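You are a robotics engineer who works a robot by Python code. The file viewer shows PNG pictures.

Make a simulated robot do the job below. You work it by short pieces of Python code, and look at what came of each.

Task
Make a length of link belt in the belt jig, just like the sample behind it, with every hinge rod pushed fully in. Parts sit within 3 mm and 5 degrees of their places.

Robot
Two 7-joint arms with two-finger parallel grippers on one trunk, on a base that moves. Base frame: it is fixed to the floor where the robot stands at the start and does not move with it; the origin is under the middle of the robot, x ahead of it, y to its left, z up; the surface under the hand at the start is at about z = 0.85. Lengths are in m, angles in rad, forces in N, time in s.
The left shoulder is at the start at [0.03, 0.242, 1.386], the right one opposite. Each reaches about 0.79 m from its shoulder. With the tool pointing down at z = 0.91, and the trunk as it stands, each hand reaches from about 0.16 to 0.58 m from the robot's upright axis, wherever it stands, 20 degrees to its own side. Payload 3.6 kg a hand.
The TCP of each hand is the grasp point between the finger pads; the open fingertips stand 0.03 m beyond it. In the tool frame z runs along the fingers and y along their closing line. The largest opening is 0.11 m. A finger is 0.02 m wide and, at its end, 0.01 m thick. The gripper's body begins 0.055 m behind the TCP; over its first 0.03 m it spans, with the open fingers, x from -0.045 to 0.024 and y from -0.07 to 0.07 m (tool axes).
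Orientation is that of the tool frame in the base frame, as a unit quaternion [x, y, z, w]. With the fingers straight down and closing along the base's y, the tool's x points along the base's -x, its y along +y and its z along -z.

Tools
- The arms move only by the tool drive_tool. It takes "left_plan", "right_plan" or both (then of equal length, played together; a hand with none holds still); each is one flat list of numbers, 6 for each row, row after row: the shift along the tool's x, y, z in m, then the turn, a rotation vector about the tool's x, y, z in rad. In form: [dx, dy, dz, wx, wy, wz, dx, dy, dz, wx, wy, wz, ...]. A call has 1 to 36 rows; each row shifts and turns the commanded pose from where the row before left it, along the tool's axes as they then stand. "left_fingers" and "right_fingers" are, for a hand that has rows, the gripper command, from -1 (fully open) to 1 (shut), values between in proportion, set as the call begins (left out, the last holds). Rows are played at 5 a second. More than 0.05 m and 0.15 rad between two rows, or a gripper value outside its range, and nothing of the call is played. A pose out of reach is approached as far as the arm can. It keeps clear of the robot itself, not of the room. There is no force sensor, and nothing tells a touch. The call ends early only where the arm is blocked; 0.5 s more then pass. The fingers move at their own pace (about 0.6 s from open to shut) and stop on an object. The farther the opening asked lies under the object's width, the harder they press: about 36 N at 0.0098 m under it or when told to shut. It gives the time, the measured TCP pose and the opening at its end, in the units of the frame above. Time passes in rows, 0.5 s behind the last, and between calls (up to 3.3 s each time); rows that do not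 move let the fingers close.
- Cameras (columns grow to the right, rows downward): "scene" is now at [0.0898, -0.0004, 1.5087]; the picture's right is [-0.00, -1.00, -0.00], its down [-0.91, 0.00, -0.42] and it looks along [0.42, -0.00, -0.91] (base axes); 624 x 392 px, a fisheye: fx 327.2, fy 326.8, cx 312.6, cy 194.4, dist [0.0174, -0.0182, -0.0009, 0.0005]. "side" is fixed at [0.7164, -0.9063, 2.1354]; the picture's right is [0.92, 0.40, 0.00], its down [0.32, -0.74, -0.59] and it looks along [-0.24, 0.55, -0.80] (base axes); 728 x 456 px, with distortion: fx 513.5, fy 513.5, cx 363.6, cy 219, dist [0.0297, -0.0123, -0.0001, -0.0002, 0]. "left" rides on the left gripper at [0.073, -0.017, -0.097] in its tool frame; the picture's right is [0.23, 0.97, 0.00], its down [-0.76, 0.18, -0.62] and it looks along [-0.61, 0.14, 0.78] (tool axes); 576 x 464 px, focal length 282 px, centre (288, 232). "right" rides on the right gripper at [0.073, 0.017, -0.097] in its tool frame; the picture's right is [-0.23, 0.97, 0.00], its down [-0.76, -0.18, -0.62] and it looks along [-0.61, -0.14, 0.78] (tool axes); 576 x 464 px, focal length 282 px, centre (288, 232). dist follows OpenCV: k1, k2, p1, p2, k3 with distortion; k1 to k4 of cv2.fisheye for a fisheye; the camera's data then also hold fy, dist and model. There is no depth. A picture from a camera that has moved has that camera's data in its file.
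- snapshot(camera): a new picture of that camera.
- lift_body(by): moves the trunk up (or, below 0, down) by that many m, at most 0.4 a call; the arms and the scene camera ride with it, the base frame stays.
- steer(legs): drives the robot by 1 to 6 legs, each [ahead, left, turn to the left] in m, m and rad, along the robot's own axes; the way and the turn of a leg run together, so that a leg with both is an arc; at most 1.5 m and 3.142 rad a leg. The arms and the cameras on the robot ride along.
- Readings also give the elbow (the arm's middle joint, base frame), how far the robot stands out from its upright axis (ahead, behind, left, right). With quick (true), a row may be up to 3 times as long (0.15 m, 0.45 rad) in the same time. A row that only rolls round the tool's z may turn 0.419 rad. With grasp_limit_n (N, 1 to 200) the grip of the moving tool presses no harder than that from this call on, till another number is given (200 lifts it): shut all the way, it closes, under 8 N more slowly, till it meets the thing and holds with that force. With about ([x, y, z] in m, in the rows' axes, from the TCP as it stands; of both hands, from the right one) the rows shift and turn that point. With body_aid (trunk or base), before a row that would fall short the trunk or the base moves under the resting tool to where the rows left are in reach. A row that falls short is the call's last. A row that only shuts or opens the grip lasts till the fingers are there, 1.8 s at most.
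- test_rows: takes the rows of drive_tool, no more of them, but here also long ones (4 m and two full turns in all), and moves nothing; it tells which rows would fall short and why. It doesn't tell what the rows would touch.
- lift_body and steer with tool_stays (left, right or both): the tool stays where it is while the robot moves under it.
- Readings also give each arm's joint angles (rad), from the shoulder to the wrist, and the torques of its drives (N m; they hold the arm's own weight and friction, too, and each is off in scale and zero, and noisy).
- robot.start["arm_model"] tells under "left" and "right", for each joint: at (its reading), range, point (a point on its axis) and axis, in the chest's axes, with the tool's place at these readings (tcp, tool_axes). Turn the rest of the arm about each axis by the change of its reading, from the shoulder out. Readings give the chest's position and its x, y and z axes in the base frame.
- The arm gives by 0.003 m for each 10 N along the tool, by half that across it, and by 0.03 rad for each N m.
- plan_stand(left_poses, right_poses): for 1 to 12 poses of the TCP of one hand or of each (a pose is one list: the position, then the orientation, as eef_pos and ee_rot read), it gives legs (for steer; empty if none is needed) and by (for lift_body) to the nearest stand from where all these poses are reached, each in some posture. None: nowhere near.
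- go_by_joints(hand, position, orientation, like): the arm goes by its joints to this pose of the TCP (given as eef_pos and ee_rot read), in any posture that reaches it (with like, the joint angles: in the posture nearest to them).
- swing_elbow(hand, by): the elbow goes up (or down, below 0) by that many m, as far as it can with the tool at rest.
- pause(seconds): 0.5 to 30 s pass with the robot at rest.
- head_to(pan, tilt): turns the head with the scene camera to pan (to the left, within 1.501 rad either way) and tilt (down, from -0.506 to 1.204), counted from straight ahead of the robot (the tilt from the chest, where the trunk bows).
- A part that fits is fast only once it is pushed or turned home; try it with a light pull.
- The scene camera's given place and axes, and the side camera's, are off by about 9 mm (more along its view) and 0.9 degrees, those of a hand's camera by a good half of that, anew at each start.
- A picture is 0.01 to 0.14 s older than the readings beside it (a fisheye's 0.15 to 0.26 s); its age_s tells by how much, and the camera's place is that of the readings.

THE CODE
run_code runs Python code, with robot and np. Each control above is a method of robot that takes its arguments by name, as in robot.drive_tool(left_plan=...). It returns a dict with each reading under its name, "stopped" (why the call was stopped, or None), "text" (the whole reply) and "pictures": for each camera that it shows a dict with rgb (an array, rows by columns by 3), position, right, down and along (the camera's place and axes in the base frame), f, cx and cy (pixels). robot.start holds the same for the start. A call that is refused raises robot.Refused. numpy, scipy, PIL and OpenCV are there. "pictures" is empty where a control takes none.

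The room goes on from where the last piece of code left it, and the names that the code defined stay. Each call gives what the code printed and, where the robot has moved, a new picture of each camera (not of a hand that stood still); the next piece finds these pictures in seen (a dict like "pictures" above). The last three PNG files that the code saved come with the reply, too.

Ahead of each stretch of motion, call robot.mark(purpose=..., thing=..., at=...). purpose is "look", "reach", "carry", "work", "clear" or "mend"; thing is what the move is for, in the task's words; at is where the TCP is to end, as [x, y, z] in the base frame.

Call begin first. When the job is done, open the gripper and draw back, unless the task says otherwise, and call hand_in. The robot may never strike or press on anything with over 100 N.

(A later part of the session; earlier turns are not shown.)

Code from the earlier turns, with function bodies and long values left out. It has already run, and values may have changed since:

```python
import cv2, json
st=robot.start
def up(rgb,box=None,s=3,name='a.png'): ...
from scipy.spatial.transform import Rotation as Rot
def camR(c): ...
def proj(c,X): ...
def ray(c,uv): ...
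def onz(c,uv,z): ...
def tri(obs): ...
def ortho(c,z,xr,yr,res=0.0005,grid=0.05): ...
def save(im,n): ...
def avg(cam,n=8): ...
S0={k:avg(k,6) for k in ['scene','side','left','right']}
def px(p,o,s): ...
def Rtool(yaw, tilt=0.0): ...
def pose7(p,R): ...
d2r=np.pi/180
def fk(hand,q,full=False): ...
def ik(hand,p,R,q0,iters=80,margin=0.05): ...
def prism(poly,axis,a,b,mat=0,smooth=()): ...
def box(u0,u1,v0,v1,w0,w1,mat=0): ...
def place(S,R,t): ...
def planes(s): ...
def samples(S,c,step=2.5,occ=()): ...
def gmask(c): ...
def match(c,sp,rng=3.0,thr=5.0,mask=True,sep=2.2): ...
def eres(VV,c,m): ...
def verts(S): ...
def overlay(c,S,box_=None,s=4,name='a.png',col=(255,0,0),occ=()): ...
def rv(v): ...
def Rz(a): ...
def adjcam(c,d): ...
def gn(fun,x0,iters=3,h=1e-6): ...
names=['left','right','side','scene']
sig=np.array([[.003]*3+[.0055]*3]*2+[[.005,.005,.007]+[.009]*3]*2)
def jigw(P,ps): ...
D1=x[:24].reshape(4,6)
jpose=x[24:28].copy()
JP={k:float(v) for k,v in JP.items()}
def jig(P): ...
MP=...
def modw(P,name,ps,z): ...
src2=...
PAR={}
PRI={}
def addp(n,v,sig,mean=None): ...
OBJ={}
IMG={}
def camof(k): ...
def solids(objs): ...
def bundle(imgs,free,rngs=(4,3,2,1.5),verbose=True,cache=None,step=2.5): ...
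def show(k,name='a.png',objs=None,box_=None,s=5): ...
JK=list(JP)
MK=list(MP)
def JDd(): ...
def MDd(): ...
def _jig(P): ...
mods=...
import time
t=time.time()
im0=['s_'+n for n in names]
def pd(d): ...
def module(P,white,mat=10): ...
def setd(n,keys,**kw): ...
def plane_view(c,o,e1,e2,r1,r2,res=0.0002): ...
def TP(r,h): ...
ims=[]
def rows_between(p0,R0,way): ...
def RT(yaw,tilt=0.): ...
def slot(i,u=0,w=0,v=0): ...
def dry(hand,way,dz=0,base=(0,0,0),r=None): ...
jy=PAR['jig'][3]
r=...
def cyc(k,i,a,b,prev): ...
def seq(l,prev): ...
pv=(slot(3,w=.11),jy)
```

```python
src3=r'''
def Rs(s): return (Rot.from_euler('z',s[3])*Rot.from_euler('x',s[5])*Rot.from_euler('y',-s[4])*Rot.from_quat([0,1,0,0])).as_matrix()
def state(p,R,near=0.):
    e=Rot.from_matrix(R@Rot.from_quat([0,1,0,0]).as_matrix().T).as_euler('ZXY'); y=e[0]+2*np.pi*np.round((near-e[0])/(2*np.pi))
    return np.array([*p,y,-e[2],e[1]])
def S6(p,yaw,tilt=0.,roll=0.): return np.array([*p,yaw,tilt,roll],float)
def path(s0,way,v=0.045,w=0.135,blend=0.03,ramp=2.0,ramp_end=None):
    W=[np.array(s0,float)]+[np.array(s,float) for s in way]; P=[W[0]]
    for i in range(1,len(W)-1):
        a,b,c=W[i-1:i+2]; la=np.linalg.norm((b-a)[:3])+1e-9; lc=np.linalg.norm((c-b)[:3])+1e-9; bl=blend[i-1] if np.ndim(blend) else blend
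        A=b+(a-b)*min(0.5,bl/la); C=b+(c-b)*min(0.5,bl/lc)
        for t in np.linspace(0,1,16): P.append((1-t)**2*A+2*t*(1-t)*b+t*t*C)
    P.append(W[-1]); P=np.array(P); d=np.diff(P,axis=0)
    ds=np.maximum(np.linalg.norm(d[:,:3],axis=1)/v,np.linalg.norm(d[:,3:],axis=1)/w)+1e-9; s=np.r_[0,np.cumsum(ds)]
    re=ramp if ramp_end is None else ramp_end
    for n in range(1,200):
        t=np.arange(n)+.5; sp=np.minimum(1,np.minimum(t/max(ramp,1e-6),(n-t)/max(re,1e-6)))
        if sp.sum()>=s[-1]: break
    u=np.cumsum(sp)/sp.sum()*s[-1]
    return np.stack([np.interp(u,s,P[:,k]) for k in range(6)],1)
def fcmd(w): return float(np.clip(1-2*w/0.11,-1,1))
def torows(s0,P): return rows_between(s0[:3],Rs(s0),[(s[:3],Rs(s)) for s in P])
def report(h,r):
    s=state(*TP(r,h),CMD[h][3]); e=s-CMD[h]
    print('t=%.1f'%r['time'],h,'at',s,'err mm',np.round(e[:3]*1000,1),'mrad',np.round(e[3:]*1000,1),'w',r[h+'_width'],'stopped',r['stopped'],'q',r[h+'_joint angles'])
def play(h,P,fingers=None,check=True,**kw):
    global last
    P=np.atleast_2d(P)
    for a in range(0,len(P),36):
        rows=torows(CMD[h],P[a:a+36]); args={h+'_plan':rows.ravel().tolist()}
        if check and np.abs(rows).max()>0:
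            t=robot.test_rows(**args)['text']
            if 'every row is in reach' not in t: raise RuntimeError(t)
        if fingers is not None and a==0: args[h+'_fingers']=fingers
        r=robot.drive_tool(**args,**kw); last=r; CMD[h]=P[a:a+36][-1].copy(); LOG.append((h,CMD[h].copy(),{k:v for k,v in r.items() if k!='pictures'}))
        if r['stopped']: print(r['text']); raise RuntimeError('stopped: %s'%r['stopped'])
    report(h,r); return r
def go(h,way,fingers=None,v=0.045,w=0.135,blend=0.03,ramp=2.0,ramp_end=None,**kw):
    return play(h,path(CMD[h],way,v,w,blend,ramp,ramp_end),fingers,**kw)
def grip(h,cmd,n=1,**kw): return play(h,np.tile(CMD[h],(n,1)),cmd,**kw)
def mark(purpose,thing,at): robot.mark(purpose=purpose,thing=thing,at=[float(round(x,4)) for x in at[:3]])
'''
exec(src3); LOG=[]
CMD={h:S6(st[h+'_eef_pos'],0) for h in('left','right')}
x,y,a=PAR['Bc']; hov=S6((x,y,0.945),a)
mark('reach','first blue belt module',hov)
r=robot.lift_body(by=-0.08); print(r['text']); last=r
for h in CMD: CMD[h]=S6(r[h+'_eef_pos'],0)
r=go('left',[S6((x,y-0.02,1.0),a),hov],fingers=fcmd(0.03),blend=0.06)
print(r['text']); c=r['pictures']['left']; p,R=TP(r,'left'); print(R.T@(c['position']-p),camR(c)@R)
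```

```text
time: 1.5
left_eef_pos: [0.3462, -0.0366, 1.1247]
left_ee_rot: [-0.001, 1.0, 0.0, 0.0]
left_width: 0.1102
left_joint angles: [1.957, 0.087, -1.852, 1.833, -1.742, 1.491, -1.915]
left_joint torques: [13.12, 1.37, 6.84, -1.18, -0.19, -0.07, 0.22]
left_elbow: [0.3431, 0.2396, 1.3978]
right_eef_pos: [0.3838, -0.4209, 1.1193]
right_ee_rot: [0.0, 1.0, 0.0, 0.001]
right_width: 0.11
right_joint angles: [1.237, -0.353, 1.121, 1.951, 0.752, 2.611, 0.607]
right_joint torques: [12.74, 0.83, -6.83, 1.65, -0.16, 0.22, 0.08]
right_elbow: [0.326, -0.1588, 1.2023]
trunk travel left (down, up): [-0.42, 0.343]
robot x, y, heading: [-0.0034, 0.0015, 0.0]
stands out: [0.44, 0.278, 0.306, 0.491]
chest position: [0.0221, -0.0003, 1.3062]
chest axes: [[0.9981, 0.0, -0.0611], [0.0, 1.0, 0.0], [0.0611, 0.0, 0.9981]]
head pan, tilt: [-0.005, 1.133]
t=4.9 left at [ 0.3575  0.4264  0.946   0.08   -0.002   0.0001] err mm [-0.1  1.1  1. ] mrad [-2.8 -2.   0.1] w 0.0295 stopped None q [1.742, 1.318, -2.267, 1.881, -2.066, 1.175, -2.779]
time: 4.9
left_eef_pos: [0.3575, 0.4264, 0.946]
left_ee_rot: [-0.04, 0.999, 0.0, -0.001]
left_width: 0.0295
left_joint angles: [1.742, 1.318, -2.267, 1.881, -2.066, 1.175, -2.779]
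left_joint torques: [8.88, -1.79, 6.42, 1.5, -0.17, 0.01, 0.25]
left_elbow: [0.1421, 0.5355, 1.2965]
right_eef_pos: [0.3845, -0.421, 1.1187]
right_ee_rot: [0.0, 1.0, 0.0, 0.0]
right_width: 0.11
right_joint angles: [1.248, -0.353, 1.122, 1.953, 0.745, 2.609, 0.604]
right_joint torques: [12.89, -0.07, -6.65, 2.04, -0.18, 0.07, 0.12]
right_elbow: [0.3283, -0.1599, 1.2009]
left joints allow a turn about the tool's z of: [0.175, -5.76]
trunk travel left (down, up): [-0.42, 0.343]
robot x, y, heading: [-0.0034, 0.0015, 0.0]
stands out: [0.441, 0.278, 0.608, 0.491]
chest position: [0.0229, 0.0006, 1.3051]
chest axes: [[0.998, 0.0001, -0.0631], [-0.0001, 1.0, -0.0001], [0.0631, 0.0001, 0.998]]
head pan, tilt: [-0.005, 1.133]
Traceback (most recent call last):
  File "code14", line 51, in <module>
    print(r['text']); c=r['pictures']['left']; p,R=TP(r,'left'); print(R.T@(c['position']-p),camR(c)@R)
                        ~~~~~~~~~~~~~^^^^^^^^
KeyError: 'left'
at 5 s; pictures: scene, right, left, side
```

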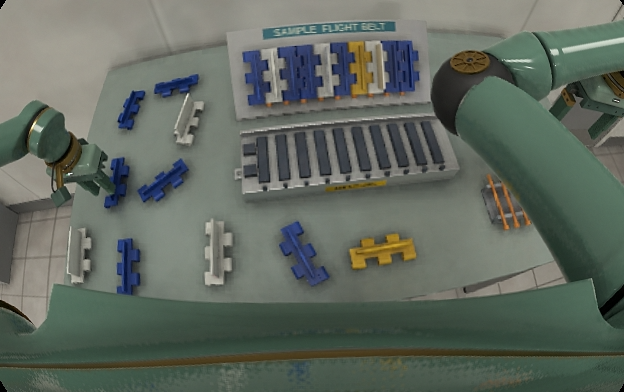

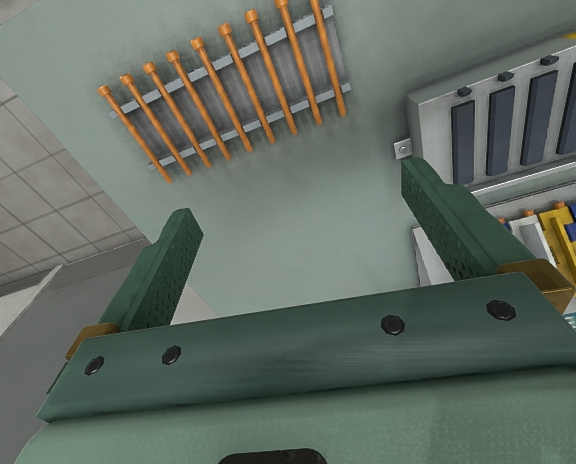

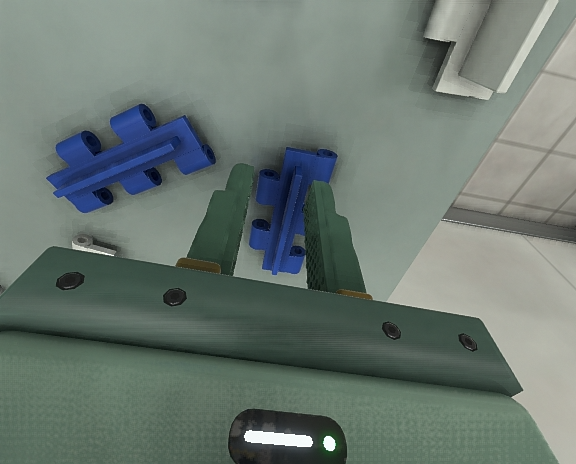

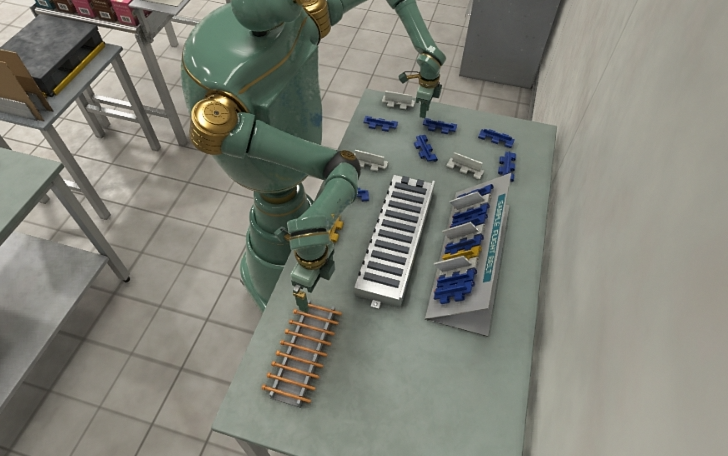

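```python
S1={k:avg(k,4) for k in ['scene','left','right']}
for rr,SS in((st,S0),(last,S1)):
    for h in('left','right'):
        c=SS[h]; p,R=TP(rr,h); print(h,R.T@(c['position']-p),(camR(c)@R).ravel())
        pf,Rf=fk(h,rr[h+'_joint angles']); C=np.array(rr['chest axes']).T; pw=np.array(rr['chest position'])+C@pf; print('   fk-p',(pw-p)*1000,Rot.from_matrix(C@Rf@R.T).as_rotvec()*1000)
up(S1['left']['rgb'],(150,125,390,305),6,'a.png'); up(S1['left']['rgb'],(35,90,235,230),7,'b.png'); up(S1['scene']['rgb'],(220,15,470,205),6,'c.png')
```

```text
left [ 0.0738 -0.0189 -0.0991] [ 0.2258  0.9742 -0.0007 -0.7619  0.1761 -0.6233 -0.6071  0.1413  0.782 ]
   fk-p [-0.5395  1.0096  1.4718] [ 0.1034  1.3222 -0.1677]
right [ 0.0734  0.0183 -0.0979] [-0.2266  0.974   0.0016 -0.7616 -0.1762 -0.6237 -0.6072 -0.1425  0.7817]
   fk-p [-0.2248  1.1737  1.938 ] [-0.4793 -2.788   0.2568]
left [ 0.0739 -0.0192 -0.0979] [ 0.2277  0.9737  0.0002 -0.7619  0.1783 -0.6226 -0.6063  0.1416  0.7825]
   fk-p [-0.1857  0.0609  0.9141] [ 0.638  -3.0167 -0.504 ]
right [ 0.0741  0.0166 -0.0962] [-0.2268  0.9739  0.     -0.7613 -0.1772 -0.6238 -0.6075 -0.1415  0.7816]
   fk-p [-1.555   0.37    1.2491] [-0.1152 -2.2039 -0.1048]
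at 5 s; pictures: a.png, b.png, c.png
```

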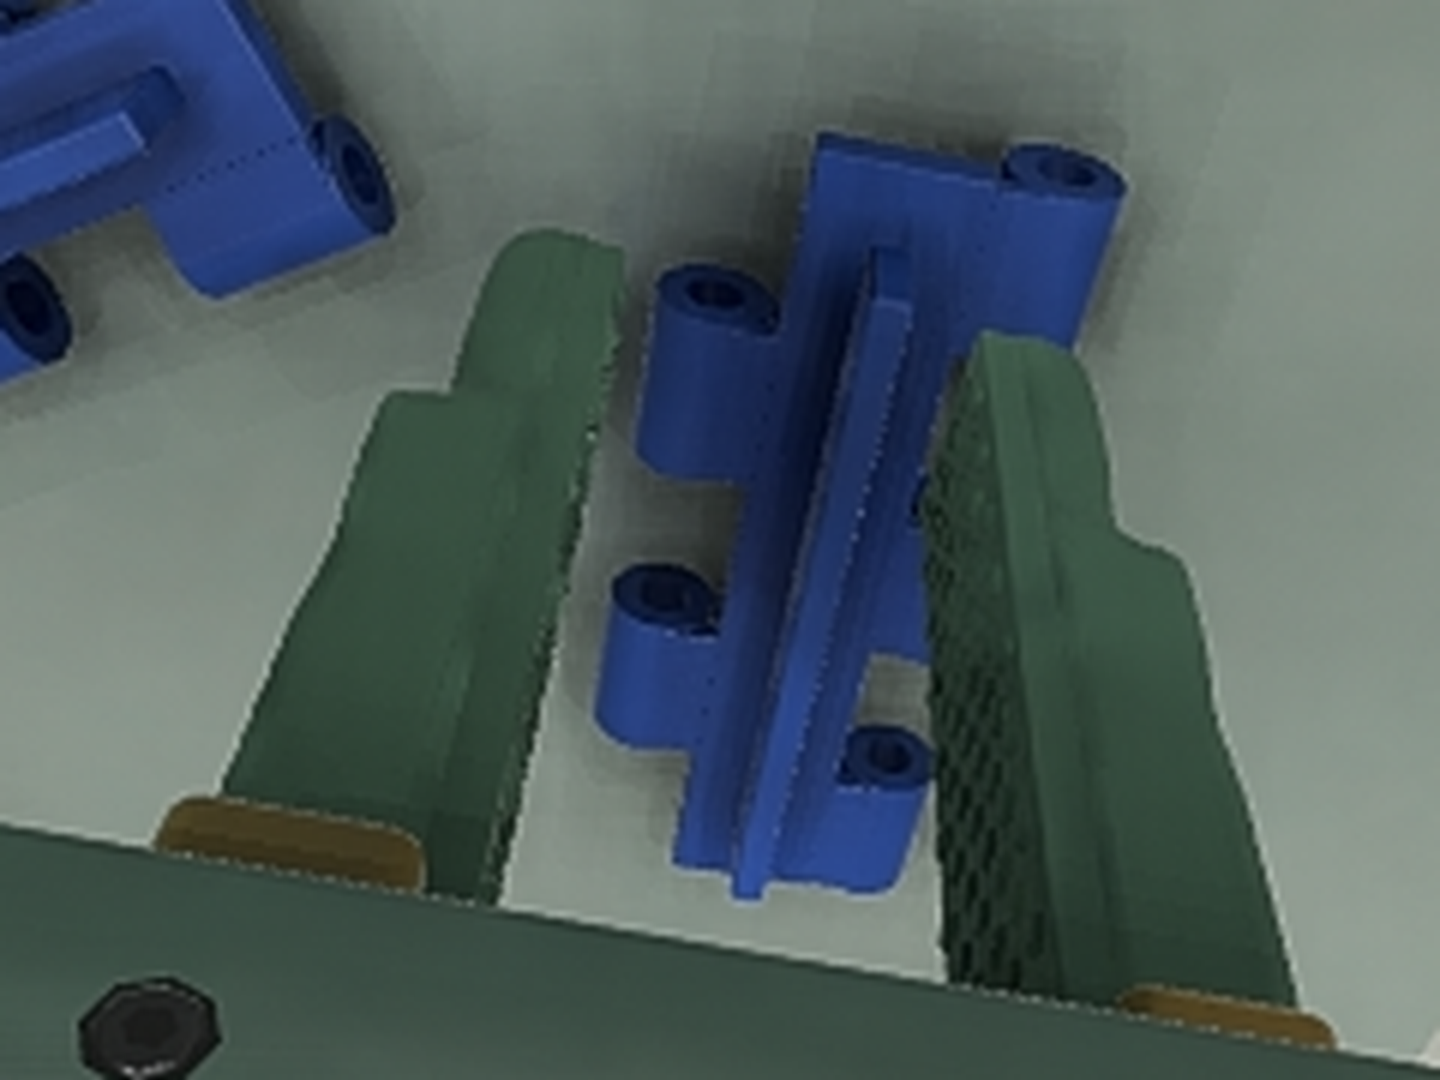

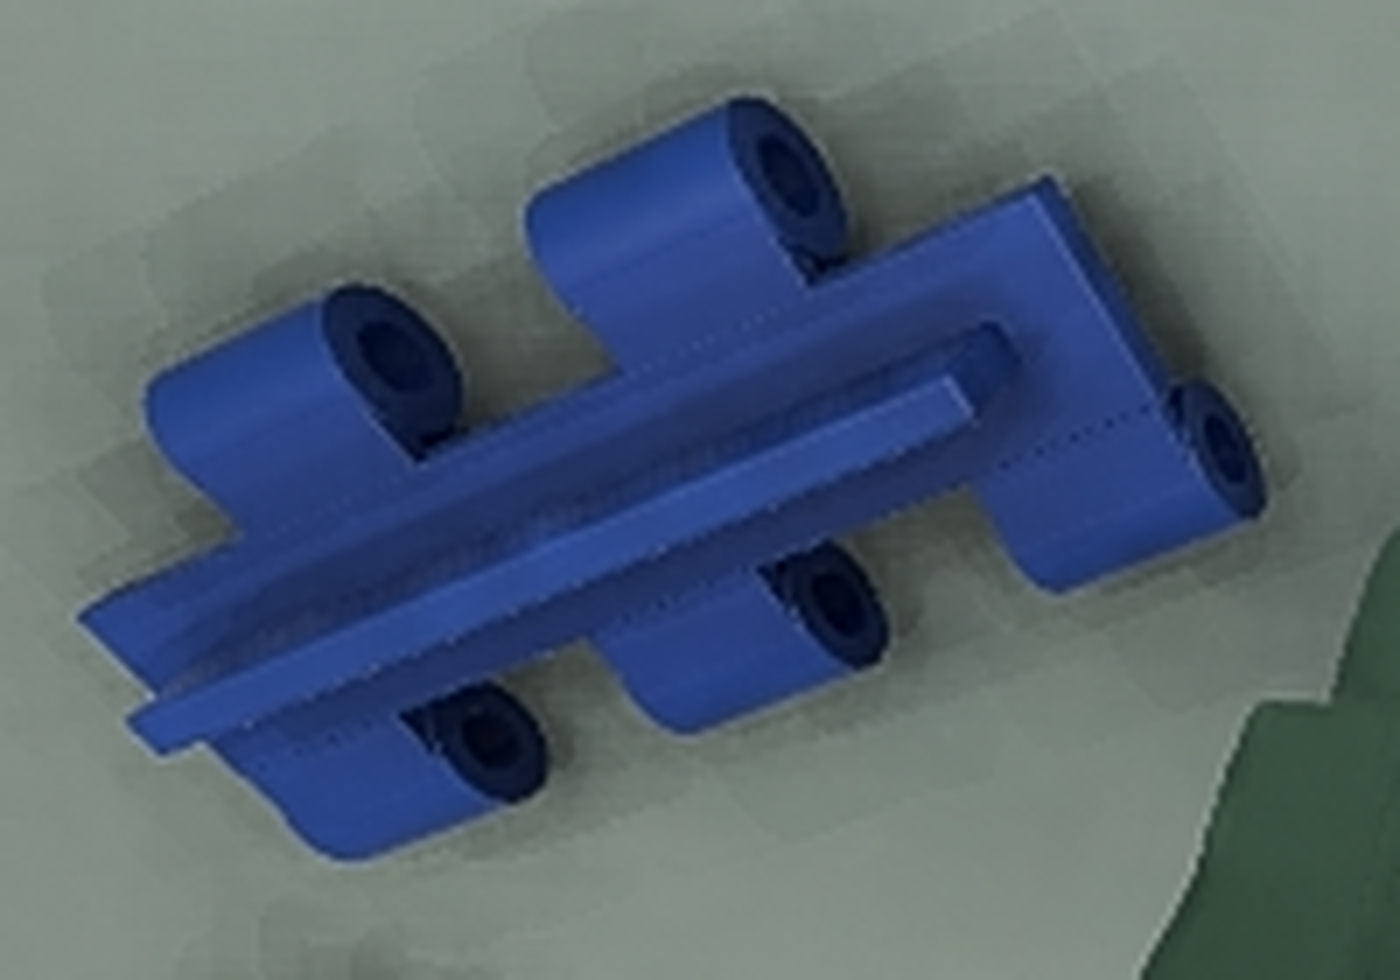

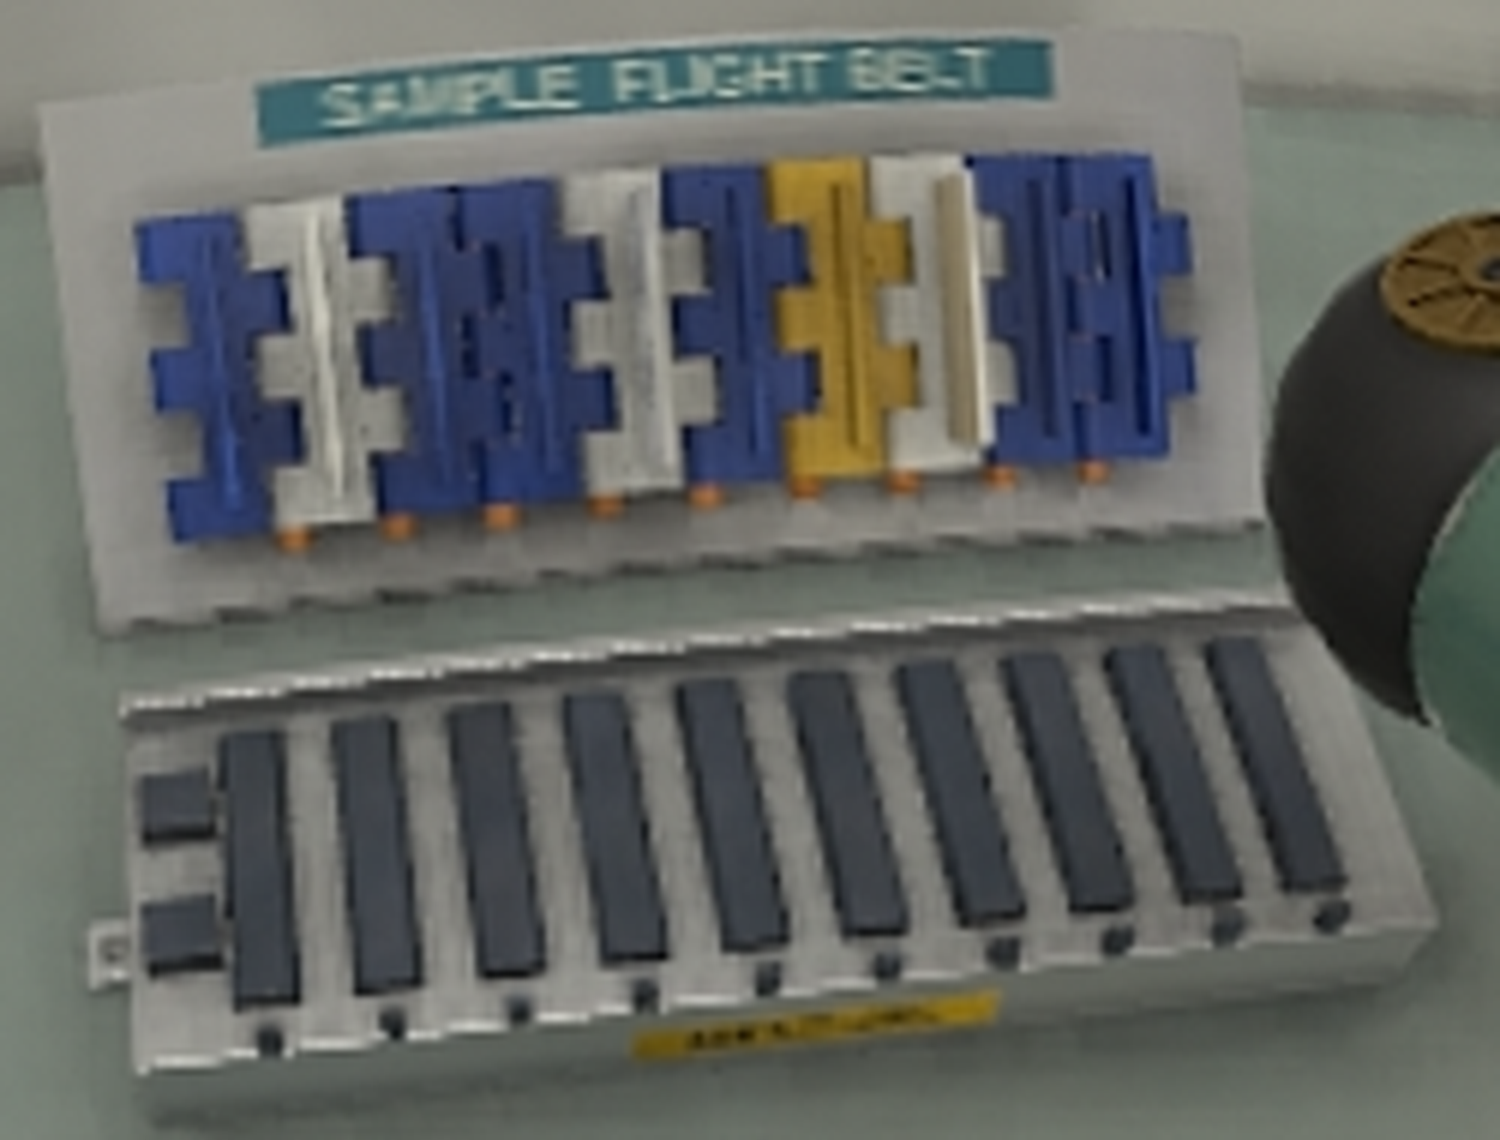

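```python
src4=r'''
def _nom(sg):
    M=np.array([[0.227*sg,0.974,0],[-0.7617,0.1772*sg,-0.623],[-0.607,0.1416*sg,0.782]]); u,s,vt=np.linalg.svd(M); return np.array([0.0736,-0.018*sg,-0.0977]),u@vt
NOM={'left':_nom(1),'right':_nom(-1)}
def toolof(c,h):
    t,M=NOM[h]; R=camR(c).T@M; return np.asarray(c['position'])-R@t,R
def toolP(k,P=None):
    P=P or PAR; I=IMG[k]; p,R=I['tool']; d=P['n_'+k]; return p+d[:3],rv(d[3:])@R
def handcam(c,h,p,R,P):
    t,M=NOM[h]; d=P['m_'+h]; o=dict(c); o['position']=p+R@(t+d[:3]); o['right'],o['down'],o['along']=M@rv(d[3:]).T@R.T; return o
def addhand(k,c,h,objs,r=None,occ=(),ns=(.0007,.002)):
    addp('n_'+k,np.zeros(6),[ns[0]]*3+[ns[1]]*3)
    IMG[k]=dict(c=c,h=h,tool=toolof(c,h),deps=['n_'+k,'m_'+h],objs=list(objs),occ=list(occ),mask=True,cmd=CMD[h].copy(),r={a:b for a,b in (r or last).items() if a!='pictures'})
    IMG[k]['cam']=lambda P: handcam(c,h,*toolP(k,P),P)
GK=['fx','t1','t2','zt','zs','ch','bx','bz','by','dw']
def gripper(G,w):
    S=[]
    for sg in(-1,1):
        y=w/2+G['dw']
        S.append(prism([(sg*y,G['zs']),(sg*(y+G['t1']),G['zs']),(sg*(y+G['t1']),G['zt']-G['ch']),(sg*(y+G['t1']-G['ch']),G['zt']),(sg*y,G['zt'])],0,-G['fx'],G['fx'],50))
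        a,b=sorted((sg*y,sg*(y+G['t2']))); S.append(box(-G['fx'],G['fx'],a,b,-0.056,G['zs'],50))
    S.append(box(-0.024,G['bx'],-G['by'],G['by'],-0.085,G['bz'],51)); return S
def addgrip(k,c,h,w):
    OBJ['g_'+k]=((lambda P: gripper(dict(zip(GK,P['GD'])),w)),['GD'])
    IMG['g_'+k]=dict(c=c,deps=['m_'+h],objs=['g_'+k],mask=False,cam=lambda P: handcam(c,h,np.zeros(3),np.eye(3),P),wt=0.5)
'''
exec(src4)
addp('GD',[.01,.0095,.014,.03,0.,.003,.024,-.055,.052,0],[.0002,.001,.001,.0002,.002,.001,.002,.001,.01,.0002])
for h in('left','right'):
    d=PAR['c0_'+h]; M=NOM[h][1]; addp('m_'+h,np.r_[M.T@d[:3],-M.T@d[3:]],[.003]*3+[.008]*3,np.zeros(6)); print(h,PAR['m_'+h])
addhand('s_left',S0['left'],'left',['jig','W1','Ba','Bc','Bd','W3','Be'],st); addhand('s_right',S0['right'],'right',['jig'],st)
addhand('h_Bc',S1['left'],'left',['Bc','Bd','W2']); addhand('r1',S1['right'],'right',['jig'])
addp('c1_scene',np.zeros(6),[.001]*3+[.002]*3)
IMG['s1_scene']=dict(c=S1['scene'],cam=lambda P: adjcam(S1['scene'],P['c0_scene']+P['c1_scene']),deps=['c0_scene','c1_scene'],objs=['jig']+[m for m in mods if m!='Bc'],mask=True)
addgrip('l0',S0['left'],'left',0.11); addgrip('r0',S0['right'],'right',0.11); addgrip('l1',S1['left'],'left',0.0295)
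PAR['m_left'][1]+=0.003; PAR['m_right'][1]+=0.002
gi=['g_l0','g_r0','g_l1']
bundle(gi,['GD','m_left','m_right'],(8,6,4,3,2,2)); pd(dict(zip(GK,PAR['GD']))); print(PAR['m_left'],PAR['m_right'])
show('g_l0','a.png',box_=(0,130,576,420),s=2.7); show('g_l1','b.png',box_=(150,125,390,305),s=6); show('g_r0','c.png',box_=(0,130,576,420),s=2.7);
```

```text
left [-0.0001  0.003  -0.001   0.009  -0.0073 -0.0121]
right [ 0.0026 -0.0041  0.0022 -0.0021  0.0055  0.0125]
{'g_l0': (613, 0.26), 'g_r0': (651, 0.21), 'g_l1': (604, 0.37)}
{'fx': 9.7, 't1': 9.2, 't2': 14.0, 'zt': 30.1, 'zs': 2.1, 'ch': 2.7, 'bx': 22.3, 'bz': -53.8, 'by': 54.8, 'dw': 0.2}
[ 0.0021  0.0051 -0.0024  0.0074 -0.012  -0.0128] [ 0.0037 -0.0017  0.0014 -0.0012  0.0044  0.0121]
at 5 s; pictures: a.png, b.png, c.png
```

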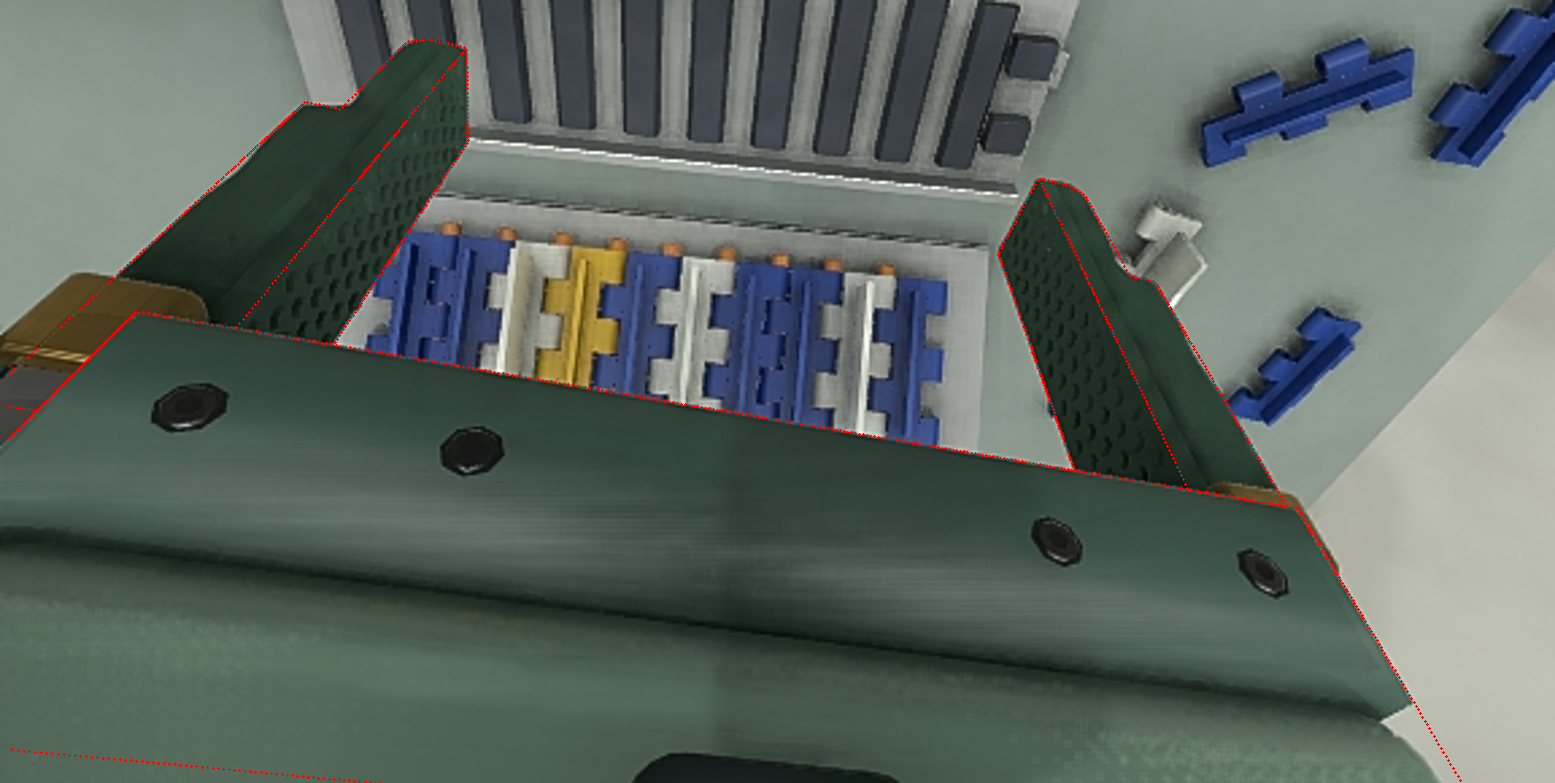

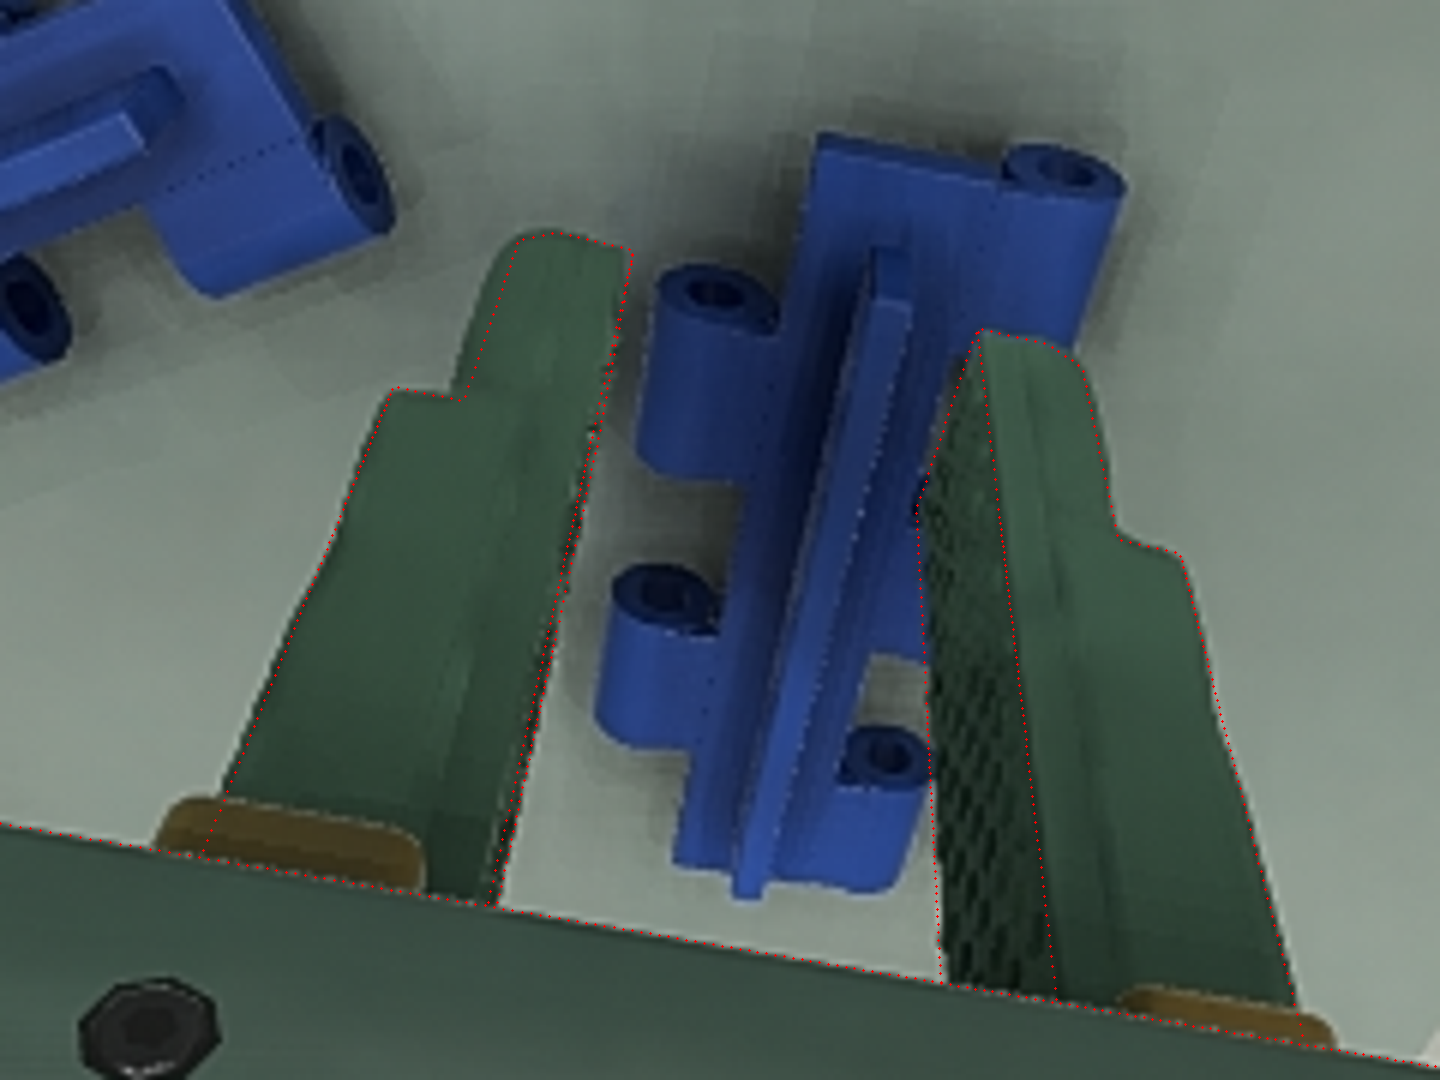

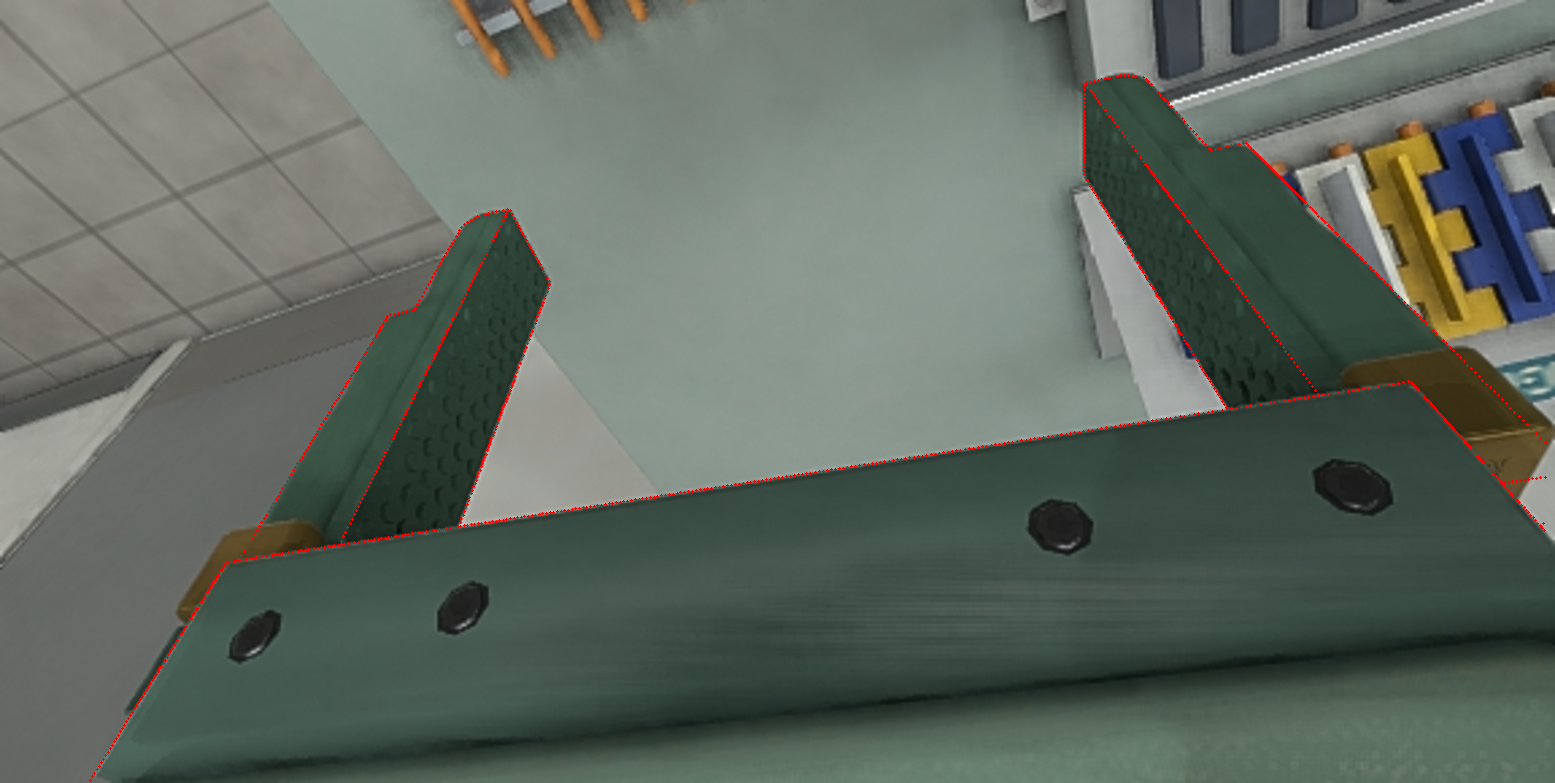

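```python
setd('MD',MK,rw=(.0025,.001),R=.0075,rh=.014,dt=.006)
bundle(['s_left'],['jig','W1','Ba','Bc','Bd','W3','Be'],(6,4,2))
bundle(['s_right'],['n_s_right'],(6,4,2)); bundle(['r1'],['n_r1'],(8,6,4,2))
bundle(['s_side'],['c0_side'],(3,2)); bundle(['s_scene'],['c0_scene','Y','Bb','W2','Bf'],(3,2)); bundle(['s1_scene'],['c1_scene'],(4,3,2))
bundle(['h_Bc'],['n_h_Bc'],(10,8,6,4,2))
ALL=['s_left','s_right','s_side','s_scene','s1_scene','h_Bc','r1']+gi
FREE=list(mods)+['JD','MD','GD','tz','jig','c0_side','c0_scene','c1_scene','m_left','m_right']+['n_'+k for k in ALL if 'n_'+k in PAR]
for k in ('s_side','s_scene','s1_scene'): IMG[k]['wt']=0.4
sd=bundle(ALL,FREE,(4,3,2,2,1.5))
def summary(keys=None):
    pd(JDd()); pd(MDd())
    for k in keys or PAR:
        if k not in('JD','MD','GD'): print(k,np.round(PAR[k]*1000,1))
summary(); print(sd['m_left'],sd['jig'],sd['Bc'])
show('h_Bc','a.png',box_=(35,90,360,290),s=4.8);
```

```text
{'s_left': (3275, 0.21)}
{'s_right': (1431, 0.13)}
{'r1': (1119, 0.17)}
{'s_side': (1583, 0.18)}
{'s_scene': (2787, 0.33)}
{'s1_scene': (3039, 0.34)}
{'h_Bc': (925, 0.37)}
{'s_left': (3149, 0.18), 's_right': (1297, 0.11), 's_side': (1498, 0.13), 's_scene': (2672, 0.29), 's1_scene': (2885, 0.29), 'h_Bc': (899, 0.18), 'r1': (1056, 0.12), 'g_l0': (610, 0.21), 'g_r0': (650, 0.23), 'g_l1': (593, 0.39)}
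{'p': 38.2, 'bl': 49.8, 'bw': 11.3, 'bh': 0.1, 'u0': -65.8, 'u1': 66.8, 'v0': -215.7, 'v1': 214.7, 'th': 42.0, 'pu0': -65.8, 'pu1': -60.4, 'pw': 4.1, 'ph': 10.4, 'fu': 60.5, 'fh': 12.6, 'ku': 24.0, 'kl': 10.6, 'kv0': 185.3, 'kv1': 208.1, 'kh': 11.7, 'bw2': 8.7, 'bh2': 8.2, 'fu2': 66.8, 'fh2': 14.8}
{'L': 59.2, 'dw': 10.8, 'dt': 5.5, 'R': 7.2, 'hp': 19.0, 'k0': 11.4, 'k1': 12.4, 'k2': 35.4, 'k3': 36.3, 'rl': 49.4, 'rw': 2.2, 'rh': 13.9, 'fl': 49.6, 'fw': 2.3, 'fh': 39.5}
tz [849.6]
jig [454.2 -67.1 891.7 128.5]
W1 [257.6 180.9  88.8]
Ba [ 255.7   29.1 3635. ]
Y [ 263.6 -117.8 1725.6]
Bb [216.8 369.  169.3]
W2 [233.9 498.8 177.4]
Bc [357.  432.4  85.3]
Bd [ 402.9  319.5 -877. ]
W3 [ 558.2  294.6 3055.8]
Be [ 614.3  474.1 3119.2]
Bf [  681.6   356.4 -1390.3]
c0_left [ 2.9  1.2 -0.3  5.1  0.6 16. ]
c0_right [ -4.5  -2.6   0.7  -5.9   7.2 -10.3]
c0_side [-0.1  1.9 -1.8 -0.8  2.8  8.8]
c0_scene [-6.7 -2.2  1.1  0.3  3.2  2.8]
m_left [  1.7   5.4  -2.3   8.5  -9.9 -11.3]
m_right [ 3.3 -1.9  1.3 -3.1  7.4 12. ]
n_s_left [-0.1  1.3 -1.   0.9  1.3  0.7]
n_s_right [ 0.1 -0.7  0.2  0.8  0.4 -0.8]
n_h_Bc [-0.2 -0.7  0.3 -0.8 -1.5 -0.5]
n_r1 [ 0.  -0.2  0.5  0.9  0.4 -0.5]
c1_scene [-0.1 -0.1 -0.1 -0.1  0.   0. ]
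[0.0002 0.0002 0.0001 0.0011 0.0019 0.0013] [0.0007 0.0005 0.0007 0.0012] [0.0008 0.0008 0.0092]
at 5 s; pictures: a.png
```

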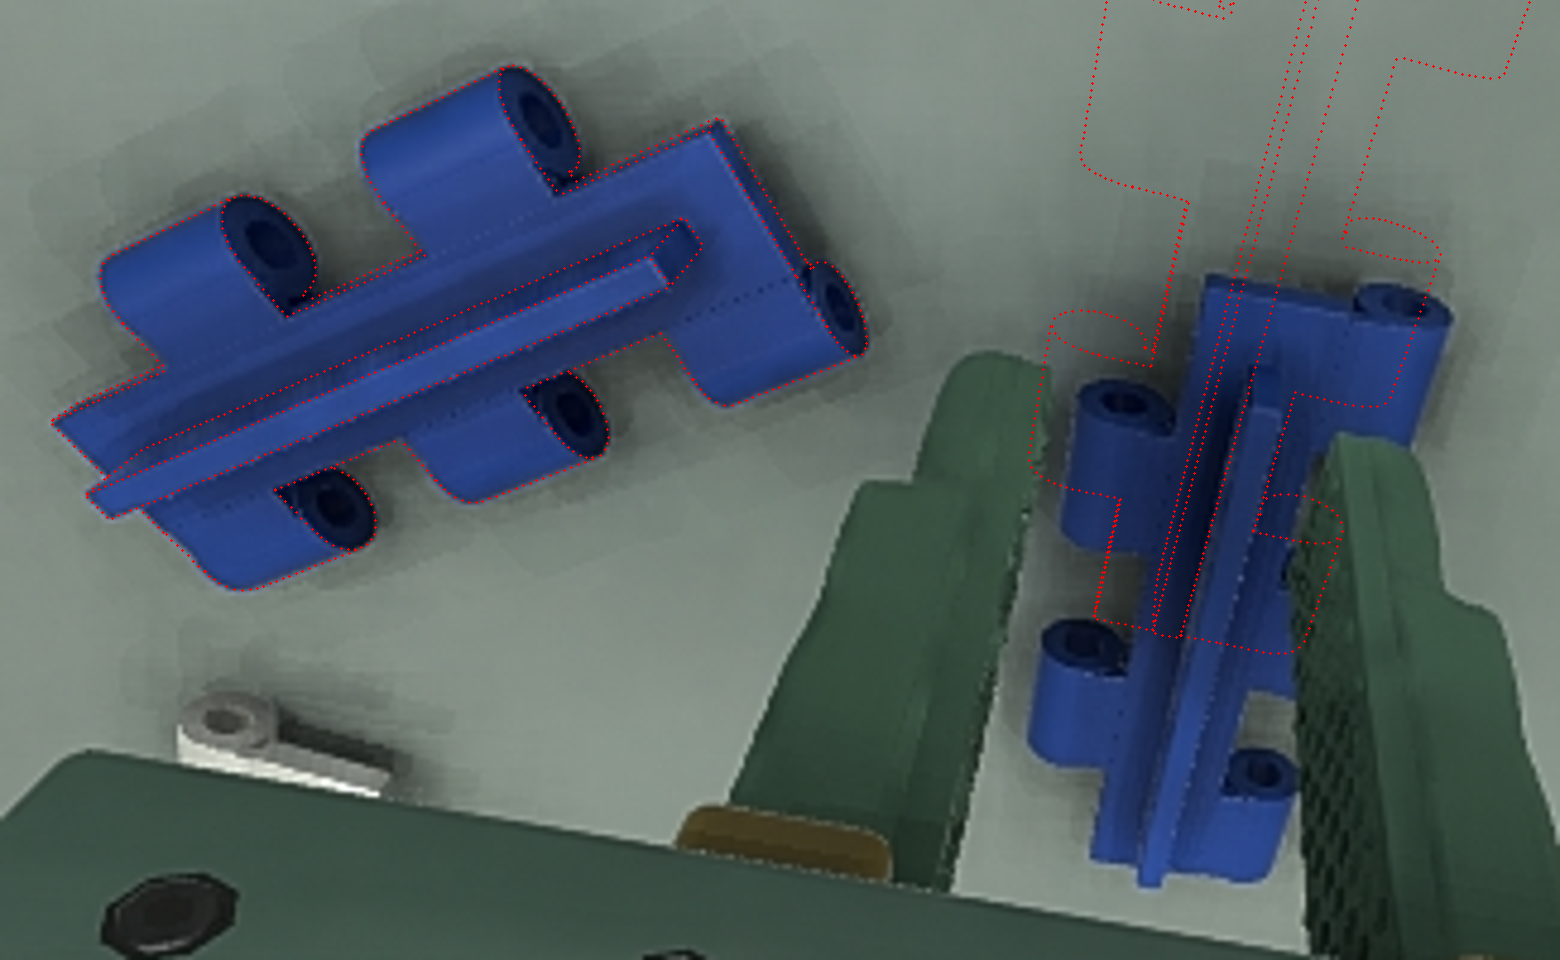

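```python
def newmod(k,v):
    addp(k,v,[.02,.02,.2]); OBJ[k]=((lambda P,k=k: modw(MDd(),k,P[k],P['tz'][0])),[k,'MD','tz'])
newmod('Bc2',PAR['Bc']+[0.052,0.008,0])
IMG['h_Bc']['objs']=['Bc2','Bd','W2']; IMG['s1_scene']['objs'].append('Bc2')
bundle(['h_Bc'],['Bc2'],(12,10,8,6,4,2))
setd('JD',JK,bh=(.004,.0003),bw=.011,bw2=.0085,bh2=.0082)
FREE.append('Bc2'); sd=bundle(ALL,FREE,(3,2,2,1.5)); summary(['Bc','Bc2','jig','tz','m_left','n_h_Bc'])
show('h_Bc','a.png',box_=(150,125,390,305),s=6); show('s1_scene','b.png',box_=(55,65,470,300),s=3.7);
S1['side']=avg('side',3); save(np.hstack([cv2.resize(S0['side']['rgb'][80:200,350:530],None,fx=4,fy=4),cv2.resize(S1['side']['rgb'][80:200,350:530],None,fx=4,fy=4)]),'c.png')
```

```text
{'h_Bc': (1191, 0.18)}
{'s_left': (3248, 0.17), 's_right': (1392, 0.11), 's_side': (1538, 0.18), 's_scene': (2712, 0.3), 's1_scene': (3023, 0.3), 'h_Bc': (1181, 0.16), 'r1': (1123, 0.12), 'g_l0': (613, 0.23), 'g_r0': (651, 0.22), 'g_l1': (594, 0.4)}
{'p': 38.3, 'bl': 49.8, 'bw': 11.1, 'bh': 4.3, 'u0': -66.0, 'u1': 67.1, 'v0': -215.7, 'v1': 215.2, 'th': 42.0, 'pu0': -65.9, 'pu1': -60.6, 'pw': 4.0, 'ph': 10.7, 'fu': 60.7, 'fh': 12.6, 'ku': 24.0, 'kl': 10.6, 'kv0': 185.7, 'kv1': 208.5, 'kh': 11.8, 'bw2': 8.5, 'bh2': 8.3, 'fu2': 67.1, 'fh2': 14.7}
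{'L': 59.2, 'dw': 10.8, 'dt': 5.5, 'R': 7.2, 'hp': 19.0, 'k0': 11.3, 'k1': 12.5, 'k2': 35.4, 'k3': 36.3, 'rl': 49.4, 'rw': 2.2, 'rh': 13.9, 'fl': 49.5, 'fw': 2.3, 'fh': 39.5}
Bc [357.1 433.1  80.8]
Bc2 [413.7 444.7 123.9]
jig [454.9 -67.2 890.9 128.9]
tz [849.6]
m_left [  1.8   5.2  -2.4   7.5 -10.8 -12.3]
n_h_Bc [-0.1 -0.5  0.4 -0.3 -1.6 -0.4]
at 5 s; pictures: a.png, b.png, c.png
```

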